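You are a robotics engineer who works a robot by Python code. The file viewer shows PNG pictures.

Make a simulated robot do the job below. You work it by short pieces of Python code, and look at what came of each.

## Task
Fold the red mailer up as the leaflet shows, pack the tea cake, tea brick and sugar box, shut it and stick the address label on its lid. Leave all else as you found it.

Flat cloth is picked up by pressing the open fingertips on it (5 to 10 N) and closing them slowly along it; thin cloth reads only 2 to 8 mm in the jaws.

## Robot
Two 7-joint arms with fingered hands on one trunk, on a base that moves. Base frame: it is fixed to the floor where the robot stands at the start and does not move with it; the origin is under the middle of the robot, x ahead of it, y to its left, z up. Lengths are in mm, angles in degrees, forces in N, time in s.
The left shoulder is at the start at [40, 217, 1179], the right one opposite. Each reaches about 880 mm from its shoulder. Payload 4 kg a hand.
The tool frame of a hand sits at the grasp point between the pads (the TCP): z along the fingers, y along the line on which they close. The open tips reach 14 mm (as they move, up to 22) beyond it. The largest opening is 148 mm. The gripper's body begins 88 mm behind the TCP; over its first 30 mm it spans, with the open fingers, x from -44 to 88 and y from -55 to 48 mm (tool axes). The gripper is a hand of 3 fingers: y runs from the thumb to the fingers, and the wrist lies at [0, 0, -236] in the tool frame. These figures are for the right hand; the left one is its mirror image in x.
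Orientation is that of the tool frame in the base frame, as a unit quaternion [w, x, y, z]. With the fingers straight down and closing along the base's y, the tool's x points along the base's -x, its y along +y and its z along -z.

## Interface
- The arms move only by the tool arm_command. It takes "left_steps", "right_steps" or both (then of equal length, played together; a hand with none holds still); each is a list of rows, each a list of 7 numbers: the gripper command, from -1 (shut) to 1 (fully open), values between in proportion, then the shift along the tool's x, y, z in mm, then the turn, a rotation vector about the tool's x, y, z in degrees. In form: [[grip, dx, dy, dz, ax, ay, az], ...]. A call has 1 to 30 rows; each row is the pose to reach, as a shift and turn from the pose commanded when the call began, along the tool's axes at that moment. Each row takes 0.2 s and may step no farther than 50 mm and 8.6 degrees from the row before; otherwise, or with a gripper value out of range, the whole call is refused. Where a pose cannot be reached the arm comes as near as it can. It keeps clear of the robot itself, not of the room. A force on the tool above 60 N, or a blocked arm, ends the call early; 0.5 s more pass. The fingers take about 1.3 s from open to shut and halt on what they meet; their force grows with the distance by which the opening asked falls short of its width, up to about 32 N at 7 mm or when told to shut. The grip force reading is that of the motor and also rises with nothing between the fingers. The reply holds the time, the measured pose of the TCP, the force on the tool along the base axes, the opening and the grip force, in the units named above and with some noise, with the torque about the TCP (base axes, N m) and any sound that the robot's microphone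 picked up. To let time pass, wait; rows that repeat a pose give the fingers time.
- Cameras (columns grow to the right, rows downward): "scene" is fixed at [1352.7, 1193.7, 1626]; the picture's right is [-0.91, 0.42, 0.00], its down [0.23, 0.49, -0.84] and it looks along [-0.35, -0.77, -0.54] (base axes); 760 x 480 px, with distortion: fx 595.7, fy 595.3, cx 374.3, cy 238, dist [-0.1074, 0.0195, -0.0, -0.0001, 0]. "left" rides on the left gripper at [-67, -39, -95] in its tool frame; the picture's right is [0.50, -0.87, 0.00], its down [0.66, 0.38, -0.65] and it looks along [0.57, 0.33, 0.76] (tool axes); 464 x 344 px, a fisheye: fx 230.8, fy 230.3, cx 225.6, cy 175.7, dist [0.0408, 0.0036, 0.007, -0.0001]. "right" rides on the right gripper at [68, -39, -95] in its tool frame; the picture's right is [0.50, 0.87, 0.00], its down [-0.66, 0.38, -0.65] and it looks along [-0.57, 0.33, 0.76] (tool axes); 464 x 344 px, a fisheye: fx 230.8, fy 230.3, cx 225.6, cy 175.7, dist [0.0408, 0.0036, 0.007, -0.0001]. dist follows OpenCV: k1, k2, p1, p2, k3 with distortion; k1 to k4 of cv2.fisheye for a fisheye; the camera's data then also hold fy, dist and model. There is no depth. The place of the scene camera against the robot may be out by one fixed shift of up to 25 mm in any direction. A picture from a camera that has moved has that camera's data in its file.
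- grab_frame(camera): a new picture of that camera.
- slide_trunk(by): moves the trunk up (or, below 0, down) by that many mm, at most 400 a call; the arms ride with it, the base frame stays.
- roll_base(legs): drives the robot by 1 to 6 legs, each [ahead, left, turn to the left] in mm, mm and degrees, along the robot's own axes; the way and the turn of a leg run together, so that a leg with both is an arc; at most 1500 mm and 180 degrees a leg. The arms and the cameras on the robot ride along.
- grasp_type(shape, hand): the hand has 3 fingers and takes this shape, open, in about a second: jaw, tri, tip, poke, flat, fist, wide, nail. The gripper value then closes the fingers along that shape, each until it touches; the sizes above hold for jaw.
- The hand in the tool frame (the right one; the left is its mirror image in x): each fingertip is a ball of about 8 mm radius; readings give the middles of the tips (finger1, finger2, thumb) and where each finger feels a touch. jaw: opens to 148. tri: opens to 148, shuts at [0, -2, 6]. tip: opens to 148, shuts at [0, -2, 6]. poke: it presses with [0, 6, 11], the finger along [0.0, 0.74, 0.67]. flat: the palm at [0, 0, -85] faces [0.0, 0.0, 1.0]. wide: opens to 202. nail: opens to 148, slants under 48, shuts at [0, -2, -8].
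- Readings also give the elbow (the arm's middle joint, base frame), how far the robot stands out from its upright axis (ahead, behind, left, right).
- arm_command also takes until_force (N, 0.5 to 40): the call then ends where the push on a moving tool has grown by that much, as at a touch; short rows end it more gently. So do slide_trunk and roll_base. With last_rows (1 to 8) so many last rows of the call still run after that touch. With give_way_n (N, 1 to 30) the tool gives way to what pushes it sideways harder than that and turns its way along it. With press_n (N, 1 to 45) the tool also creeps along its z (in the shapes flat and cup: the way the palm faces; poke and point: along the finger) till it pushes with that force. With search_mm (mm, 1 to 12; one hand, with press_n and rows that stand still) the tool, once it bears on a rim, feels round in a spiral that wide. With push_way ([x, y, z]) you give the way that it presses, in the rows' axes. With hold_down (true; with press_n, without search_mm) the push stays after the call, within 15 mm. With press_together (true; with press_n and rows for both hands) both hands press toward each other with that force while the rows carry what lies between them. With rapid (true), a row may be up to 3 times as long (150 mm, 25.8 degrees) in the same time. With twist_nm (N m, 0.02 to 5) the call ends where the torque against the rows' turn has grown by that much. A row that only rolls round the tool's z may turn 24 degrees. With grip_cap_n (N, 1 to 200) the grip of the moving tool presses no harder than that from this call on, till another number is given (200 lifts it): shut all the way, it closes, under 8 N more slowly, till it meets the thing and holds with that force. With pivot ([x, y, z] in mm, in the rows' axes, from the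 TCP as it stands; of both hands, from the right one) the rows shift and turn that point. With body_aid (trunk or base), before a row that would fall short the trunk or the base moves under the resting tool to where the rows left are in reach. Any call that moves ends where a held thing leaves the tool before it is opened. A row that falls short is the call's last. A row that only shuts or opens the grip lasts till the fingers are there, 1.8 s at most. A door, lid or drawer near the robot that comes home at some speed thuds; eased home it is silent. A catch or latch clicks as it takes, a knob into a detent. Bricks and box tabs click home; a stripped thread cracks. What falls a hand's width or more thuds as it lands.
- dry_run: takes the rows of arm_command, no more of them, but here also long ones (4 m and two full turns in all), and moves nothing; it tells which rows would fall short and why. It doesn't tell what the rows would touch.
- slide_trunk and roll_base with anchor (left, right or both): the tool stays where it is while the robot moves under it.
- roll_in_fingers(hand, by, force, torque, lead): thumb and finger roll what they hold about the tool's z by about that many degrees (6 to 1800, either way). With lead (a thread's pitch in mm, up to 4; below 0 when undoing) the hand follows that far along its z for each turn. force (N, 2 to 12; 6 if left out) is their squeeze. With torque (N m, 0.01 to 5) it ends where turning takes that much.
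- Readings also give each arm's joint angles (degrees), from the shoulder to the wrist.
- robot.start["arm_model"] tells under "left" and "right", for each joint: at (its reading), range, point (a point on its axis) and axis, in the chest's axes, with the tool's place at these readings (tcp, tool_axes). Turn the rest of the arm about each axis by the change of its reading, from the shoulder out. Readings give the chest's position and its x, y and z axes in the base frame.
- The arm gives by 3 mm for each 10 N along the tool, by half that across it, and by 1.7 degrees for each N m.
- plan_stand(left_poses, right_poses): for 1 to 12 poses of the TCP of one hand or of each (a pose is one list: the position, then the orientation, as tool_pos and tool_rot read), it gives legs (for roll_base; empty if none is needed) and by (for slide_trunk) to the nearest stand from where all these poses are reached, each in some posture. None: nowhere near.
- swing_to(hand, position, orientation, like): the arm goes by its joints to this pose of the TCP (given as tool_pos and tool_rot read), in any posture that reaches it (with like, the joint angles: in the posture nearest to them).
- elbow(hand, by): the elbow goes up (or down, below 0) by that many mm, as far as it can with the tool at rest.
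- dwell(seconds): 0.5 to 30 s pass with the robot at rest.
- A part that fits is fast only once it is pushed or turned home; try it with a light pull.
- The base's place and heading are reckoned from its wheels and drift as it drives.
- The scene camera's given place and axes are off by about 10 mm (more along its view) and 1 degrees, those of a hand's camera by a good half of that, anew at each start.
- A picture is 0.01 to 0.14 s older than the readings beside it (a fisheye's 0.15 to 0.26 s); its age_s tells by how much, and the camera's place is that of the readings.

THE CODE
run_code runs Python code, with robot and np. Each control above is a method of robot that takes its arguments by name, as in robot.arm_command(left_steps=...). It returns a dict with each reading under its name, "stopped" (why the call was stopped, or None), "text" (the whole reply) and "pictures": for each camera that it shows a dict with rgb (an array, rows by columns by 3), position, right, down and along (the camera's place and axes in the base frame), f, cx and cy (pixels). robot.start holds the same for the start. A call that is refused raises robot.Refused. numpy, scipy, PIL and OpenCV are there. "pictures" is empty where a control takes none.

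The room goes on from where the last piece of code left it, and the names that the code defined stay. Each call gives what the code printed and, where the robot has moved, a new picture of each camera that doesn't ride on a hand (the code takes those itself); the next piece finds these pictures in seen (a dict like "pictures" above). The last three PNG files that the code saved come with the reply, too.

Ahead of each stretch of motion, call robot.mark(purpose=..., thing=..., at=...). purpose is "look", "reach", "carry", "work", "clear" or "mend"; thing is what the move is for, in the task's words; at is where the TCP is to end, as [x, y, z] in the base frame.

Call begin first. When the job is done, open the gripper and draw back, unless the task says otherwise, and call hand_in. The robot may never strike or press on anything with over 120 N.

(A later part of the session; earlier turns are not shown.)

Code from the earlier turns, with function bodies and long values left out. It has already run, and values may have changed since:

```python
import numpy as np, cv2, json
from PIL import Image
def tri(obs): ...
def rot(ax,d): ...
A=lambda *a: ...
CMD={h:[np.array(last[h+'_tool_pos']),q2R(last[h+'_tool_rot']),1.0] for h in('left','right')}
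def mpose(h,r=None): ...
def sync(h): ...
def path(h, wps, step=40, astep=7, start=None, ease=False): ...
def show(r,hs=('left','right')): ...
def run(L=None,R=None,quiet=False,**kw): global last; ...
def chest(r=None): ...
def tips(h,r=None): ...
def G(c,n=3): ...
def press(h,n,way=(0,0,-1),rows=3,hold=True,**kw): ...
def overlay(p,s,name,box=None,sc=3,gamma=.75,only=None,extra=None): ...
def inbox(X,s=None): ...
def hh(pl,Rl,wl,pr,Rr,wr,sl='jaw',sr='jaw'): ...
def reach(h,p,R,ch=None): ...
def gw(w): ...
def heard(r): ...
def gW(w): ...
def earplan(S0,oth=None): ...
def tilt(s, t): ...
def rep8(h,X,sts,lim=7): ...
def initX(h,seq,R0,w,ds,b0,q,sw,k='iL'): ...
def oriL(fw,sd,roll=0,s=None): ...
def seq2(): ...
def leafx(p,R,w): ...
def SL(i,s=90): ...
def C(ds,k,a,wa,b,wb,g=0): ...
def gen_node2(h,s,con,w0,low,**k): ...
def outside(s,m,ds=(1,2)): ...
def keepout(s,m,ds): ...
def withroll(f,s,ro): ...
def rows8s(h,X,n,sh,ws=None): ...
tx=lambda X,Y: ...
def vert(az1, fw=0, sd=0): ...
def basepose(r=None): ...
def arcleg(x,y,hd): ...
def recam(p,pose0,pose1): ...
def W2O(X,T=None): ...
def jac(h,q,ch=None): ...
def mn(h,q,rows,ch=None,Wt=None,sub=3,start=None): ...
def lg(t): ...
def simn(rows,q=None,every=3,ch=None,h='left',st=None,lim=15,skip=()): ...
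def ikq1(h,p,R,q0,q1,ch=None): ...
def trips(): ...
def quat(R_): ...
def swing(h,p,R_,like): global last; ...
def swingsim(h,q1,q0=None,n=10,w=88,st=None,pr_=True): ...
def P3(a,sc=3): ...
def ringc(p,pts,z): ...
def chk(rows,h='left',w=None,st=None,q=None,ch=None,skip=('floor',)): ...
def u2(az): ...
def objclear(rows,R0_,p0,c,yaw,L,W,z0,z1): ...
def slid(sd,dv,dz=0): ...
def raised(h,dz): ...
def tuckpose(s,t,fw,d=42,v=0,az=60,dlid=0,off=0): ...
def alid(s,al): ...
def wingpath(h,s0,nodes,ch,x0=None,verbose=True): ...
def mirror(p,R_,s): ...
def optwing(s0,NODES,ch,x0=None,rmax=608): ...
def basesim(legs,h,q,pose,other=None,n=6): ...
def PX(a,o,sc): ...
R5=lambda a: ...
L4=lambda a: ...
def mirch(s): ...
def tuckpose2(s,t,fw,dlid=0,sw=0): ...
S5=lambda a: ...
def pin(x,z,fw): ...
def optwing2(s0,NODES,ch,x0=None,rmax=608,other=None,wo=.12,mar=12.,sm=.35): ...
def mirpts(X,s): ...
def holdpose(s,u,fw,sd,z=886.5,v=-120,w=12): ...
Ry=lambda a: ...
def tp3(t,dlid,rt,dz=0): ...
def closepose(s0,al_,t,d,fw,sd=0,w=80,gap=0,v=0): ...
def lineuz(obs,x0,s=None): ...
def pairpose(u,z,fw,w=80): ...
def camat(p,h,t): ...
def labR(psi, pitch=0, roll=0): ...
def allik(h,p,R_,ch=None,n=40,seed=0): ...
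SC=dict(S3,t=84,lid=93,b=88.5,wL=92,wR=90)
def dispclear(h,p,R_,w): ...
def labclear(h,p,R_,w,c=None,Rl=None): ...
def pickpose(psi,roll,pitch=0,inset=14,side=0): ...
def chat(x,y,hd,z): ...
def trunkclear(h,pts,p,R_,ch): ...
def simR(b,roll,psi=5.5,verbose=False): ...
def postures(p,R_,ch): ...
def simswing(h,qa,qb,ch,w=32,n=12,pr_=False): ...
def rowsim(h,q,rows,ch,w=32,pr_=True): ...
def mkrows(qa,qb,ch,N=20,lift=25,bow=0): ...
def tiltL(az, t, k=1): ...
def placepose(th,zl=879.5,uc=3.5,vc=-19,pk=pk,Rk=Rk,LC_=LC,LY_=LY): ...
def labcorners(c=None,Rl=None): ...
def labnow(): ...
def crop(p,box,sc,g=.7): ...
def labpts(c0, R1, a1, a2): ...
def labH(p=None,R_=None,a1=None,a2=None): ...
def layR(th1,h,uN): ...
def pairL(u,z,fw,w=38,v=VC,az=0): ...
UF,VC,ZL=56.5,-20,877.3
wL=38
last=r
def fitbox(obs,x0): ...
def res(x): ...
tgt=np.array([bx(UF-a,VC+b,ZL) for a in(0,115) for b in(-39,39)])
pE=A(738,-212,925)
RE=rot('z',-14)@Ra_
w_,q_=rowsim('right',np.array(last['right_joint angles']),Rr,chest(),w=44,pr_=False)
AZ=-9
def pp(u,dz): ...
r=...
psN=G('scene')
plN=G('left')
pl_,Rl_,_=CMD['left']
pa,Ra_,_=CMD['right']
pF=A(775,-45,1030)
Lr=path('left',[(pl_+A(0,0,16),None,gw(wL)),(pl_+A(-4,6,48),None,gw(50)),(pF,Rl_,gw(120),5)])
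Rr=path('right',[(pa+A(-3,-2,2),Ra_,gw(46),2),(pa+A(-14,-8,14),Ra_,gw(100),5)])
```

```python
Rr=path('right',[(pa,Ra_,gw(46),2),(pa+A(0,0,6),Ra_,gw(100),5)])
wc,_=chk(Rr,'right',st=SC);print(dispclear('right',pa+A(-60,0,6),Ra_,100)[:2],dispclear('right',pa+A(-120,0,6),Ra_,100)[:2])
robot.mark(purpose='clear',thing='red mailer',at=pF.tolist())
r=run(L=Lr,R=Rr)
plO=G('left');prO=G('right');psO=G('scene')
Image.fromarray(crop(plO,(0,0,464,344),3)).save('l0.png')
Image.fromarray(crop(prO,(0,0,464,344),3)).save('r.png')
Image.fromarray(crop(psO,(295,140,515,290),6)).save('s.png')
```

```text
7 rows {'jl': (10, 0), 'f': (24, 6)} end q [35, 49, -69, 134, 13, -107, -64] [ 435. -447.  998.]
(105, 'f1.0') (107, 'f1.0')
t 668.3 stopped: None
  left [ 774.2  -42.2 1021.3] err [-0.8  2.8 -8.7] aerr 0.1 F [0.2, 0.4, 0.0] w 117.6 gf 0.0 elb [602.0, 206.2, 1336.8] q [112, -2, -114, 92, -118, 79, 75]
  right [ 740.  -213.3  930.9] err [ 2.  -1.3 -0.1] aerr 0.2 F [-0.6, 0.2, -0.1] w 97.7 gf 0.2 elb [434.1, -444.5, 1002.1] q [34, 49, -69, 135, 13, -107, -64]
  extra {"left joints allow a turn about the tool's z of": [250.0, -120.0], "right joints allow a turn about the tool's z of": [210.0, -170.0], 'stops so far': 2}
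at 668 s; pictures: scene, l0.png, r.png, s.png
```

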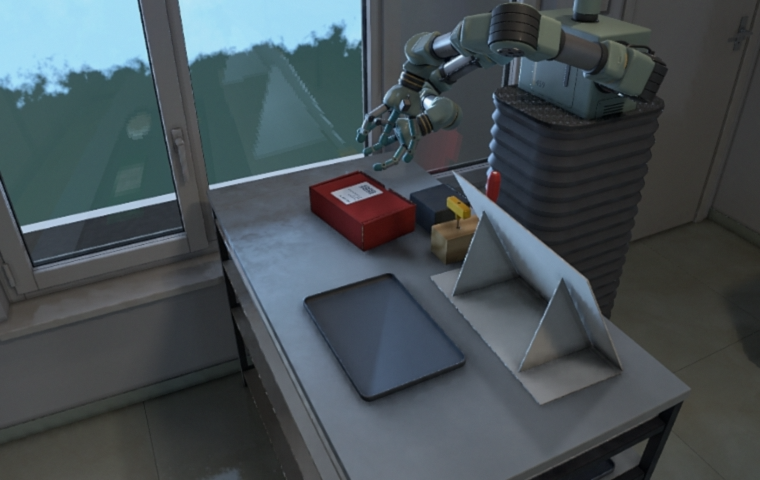

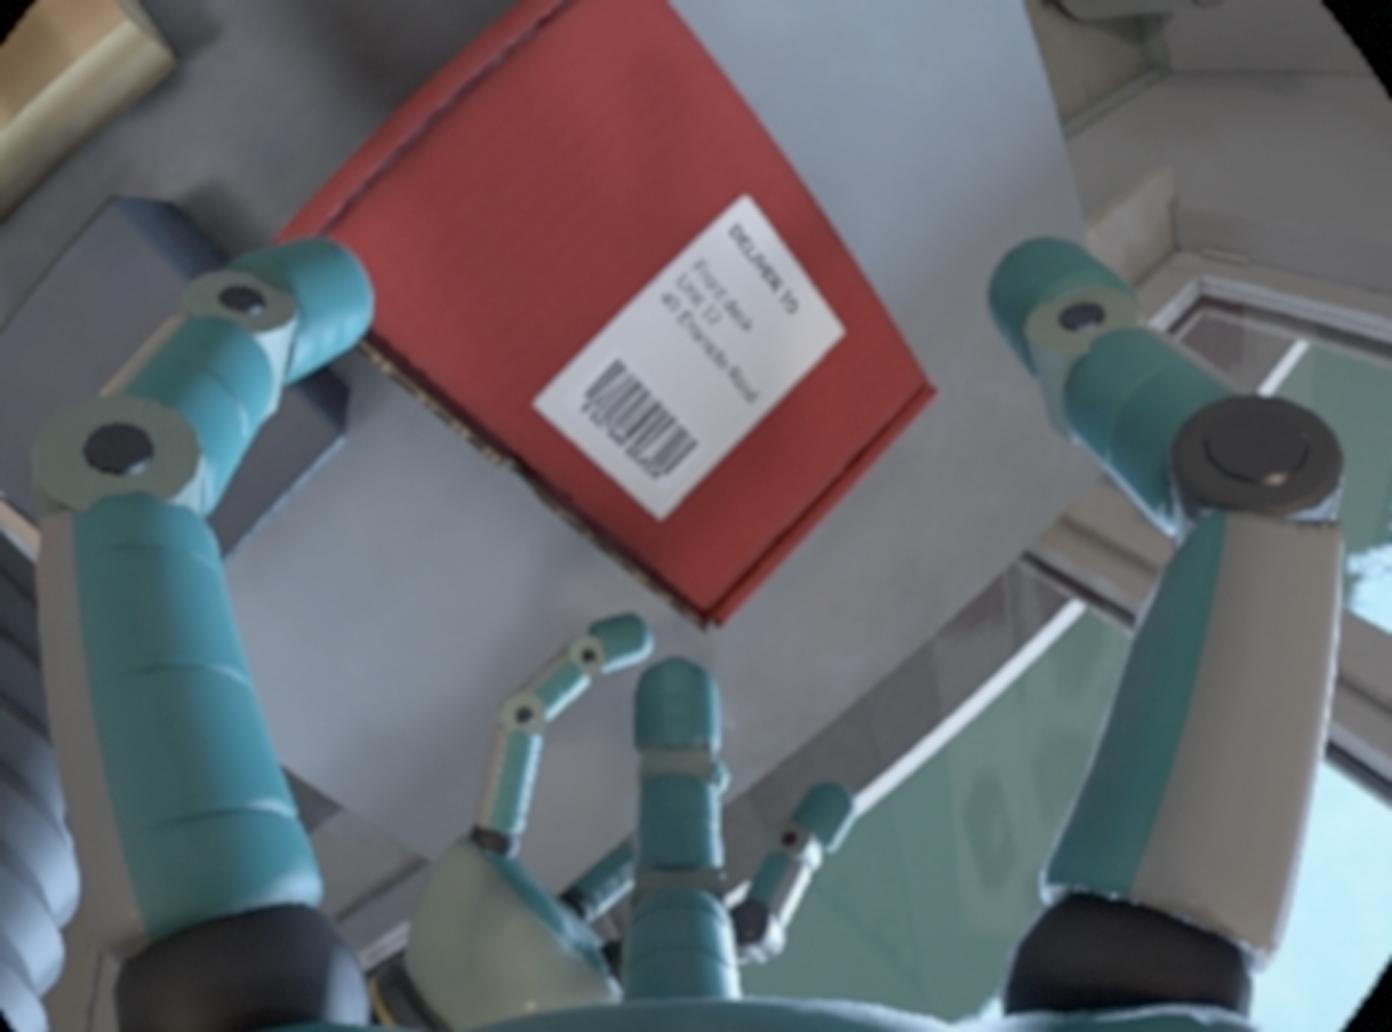

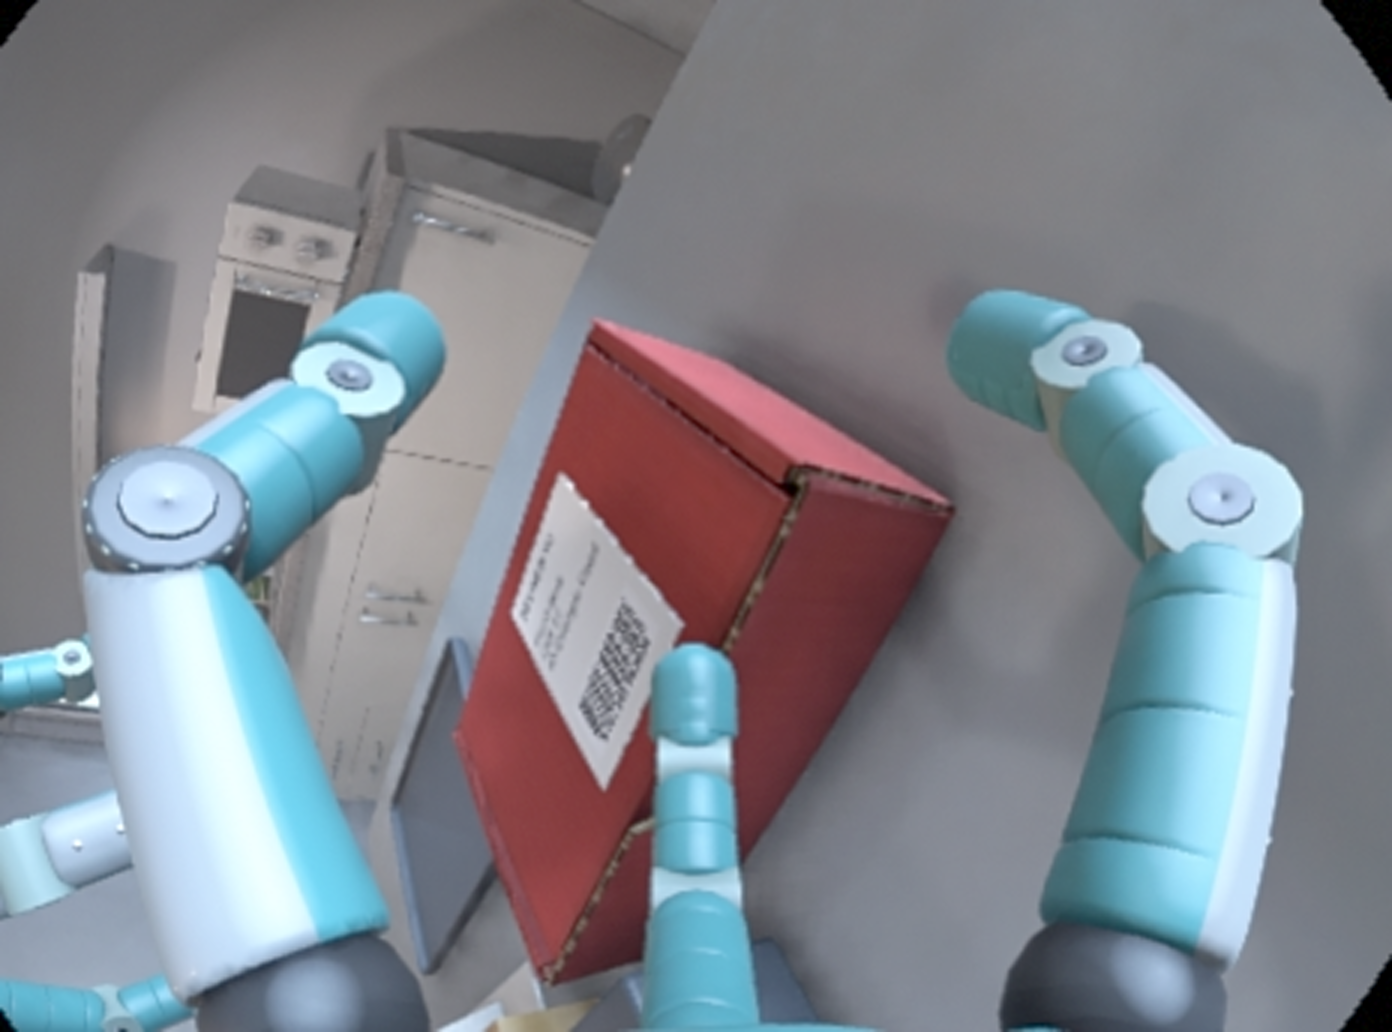

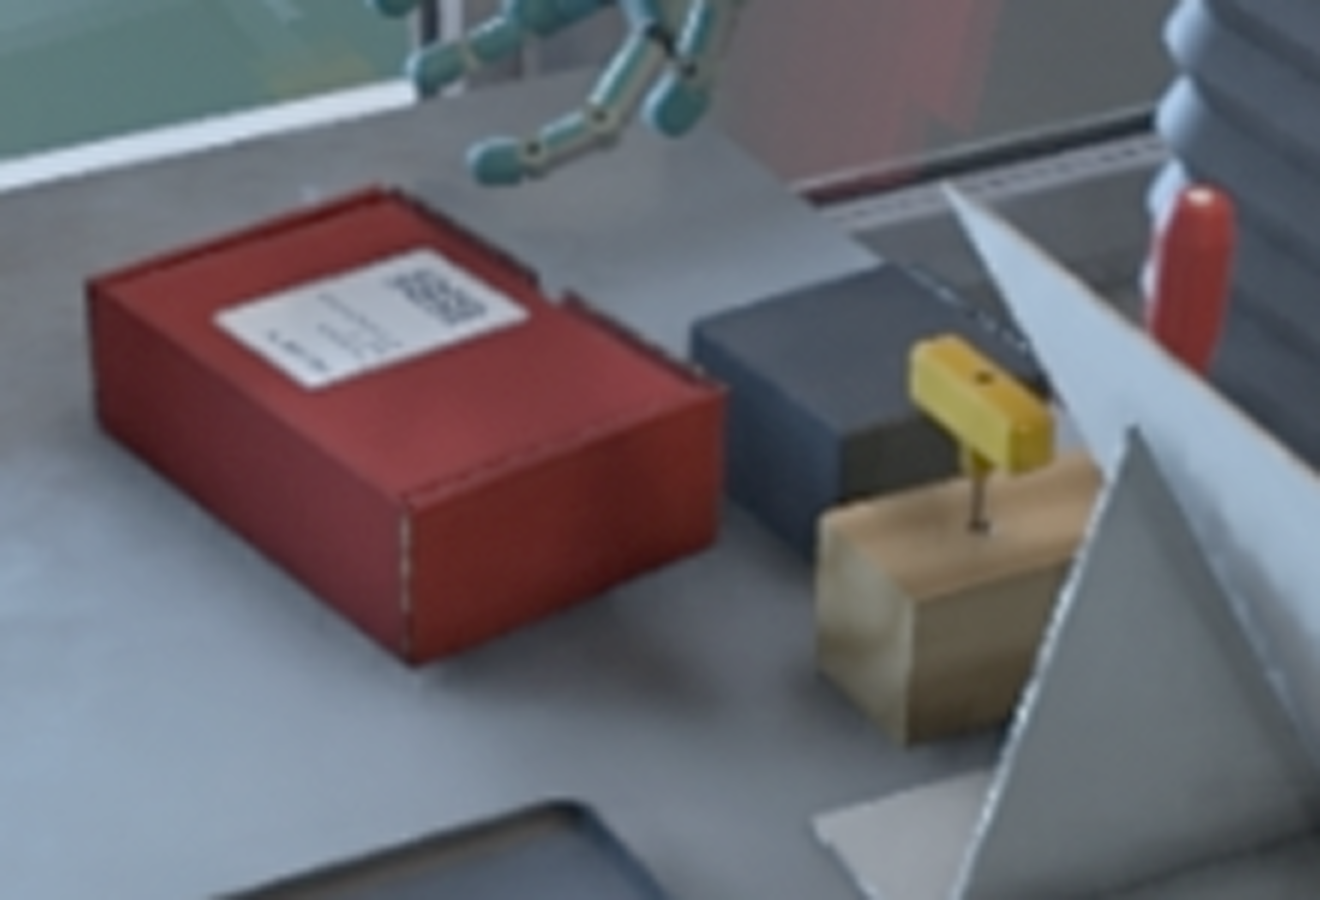

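```python
for nm,a,b in[('FR',(846,331),(563,473)),('FL',(746,194),(511,612)),('NL',(532,404),(604,789)),('NR',(661,521),(685,626)),('box BR',(937,391),(597,320)),('box FR',(708,629),(803,468))]:
    X,e=tri([(plO,P3(a)),(prO,P3(b))]);print(nm,inbox(X).round(1))
b_,hd=basepose();robot.mark(purpose='clear',thing='red mailer',at=(mpose('right')[0]-120*u2(hd)).tolist())
r=robot.roll_base(legs=[[-120,0,0]]);last=r;heard(r);sync('left');sync('right');show(r)
psZ=G('scene');s0=robot.start['pictures']['scene']['rgb']
Image.fromarray(np.vstack([crop(dict(rgb=s0),(195,120,700,420),2),crop(psZ,(195,120,700,420),2)])).save('s.png')
plZ=G('left');Image.fromarray(crop(plZ,(0,0,464,344),2)).save('l0.png')
```

```text
FR [ 57.1 -60.8 876.1]
FL [ 57.2  16.  877.2]
NL [-58.2  16.8 873.7]
NR [-59.7 -60.3 873.8]
box BR [  82.1 -127.3  874.5]
box FR [ -82.1 -123.5  876. ]
t 670.3 stopped: None
  left [ 657.9  -41.6 1020.2] err [0. 0. 0.] aerr 0.0 F [-0.4, 0.1, 0.5] w 118.7 gf 0.0 elb [484.5, 206.8, 1331.2] q [112, -2, -114, 92, -118, 79, 75]
  right [ 623.5 -213.4  929.8] err [0. 0. 0.] aerr 0.0 F [0.3, -0.6, 0.0] w 98.0 gf 0.0 elb [318.0, -445.6, 1000.6] q [35, 49, -69, 135, 13, -107, -64]
  extra {'stops so far': 2}
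at 670 s; pictures: scene, s.png, l0.png
```

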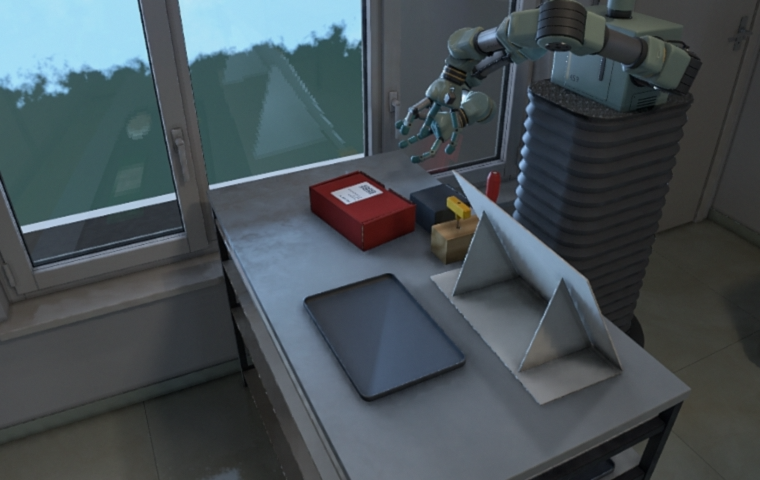

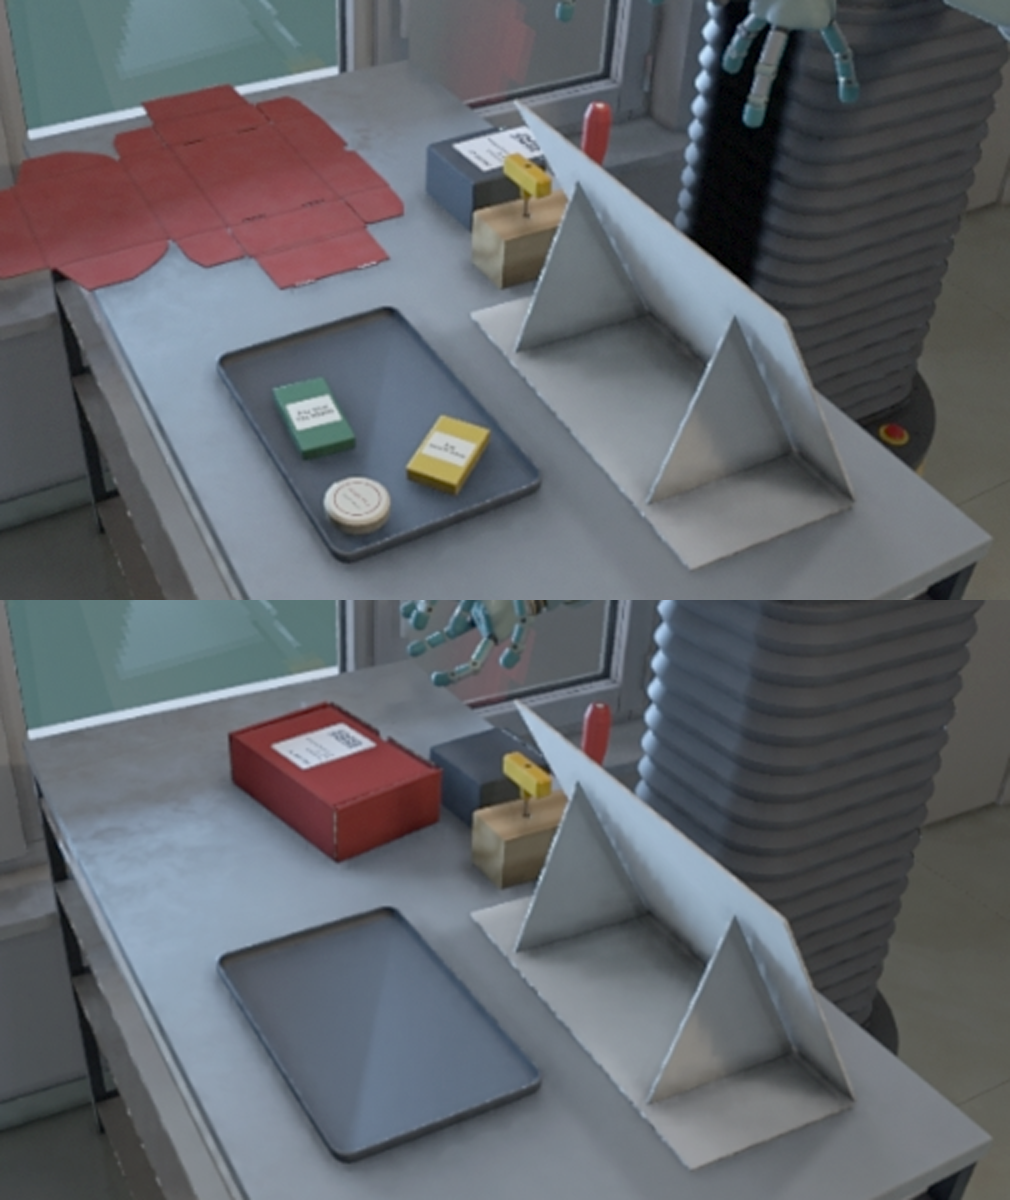

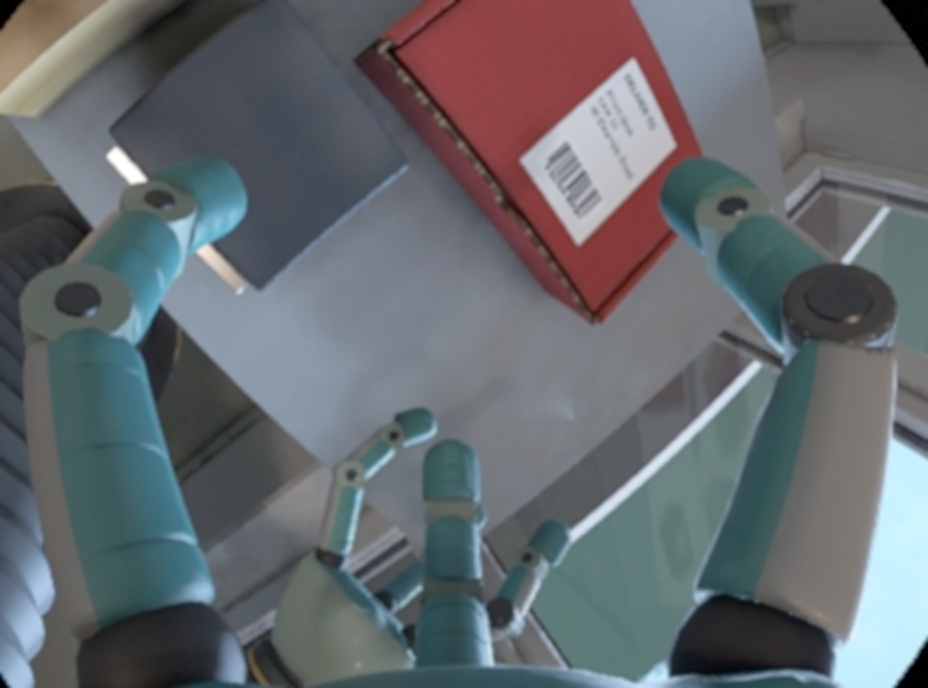

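Request:
hand_in()

```text
Handed in.
```

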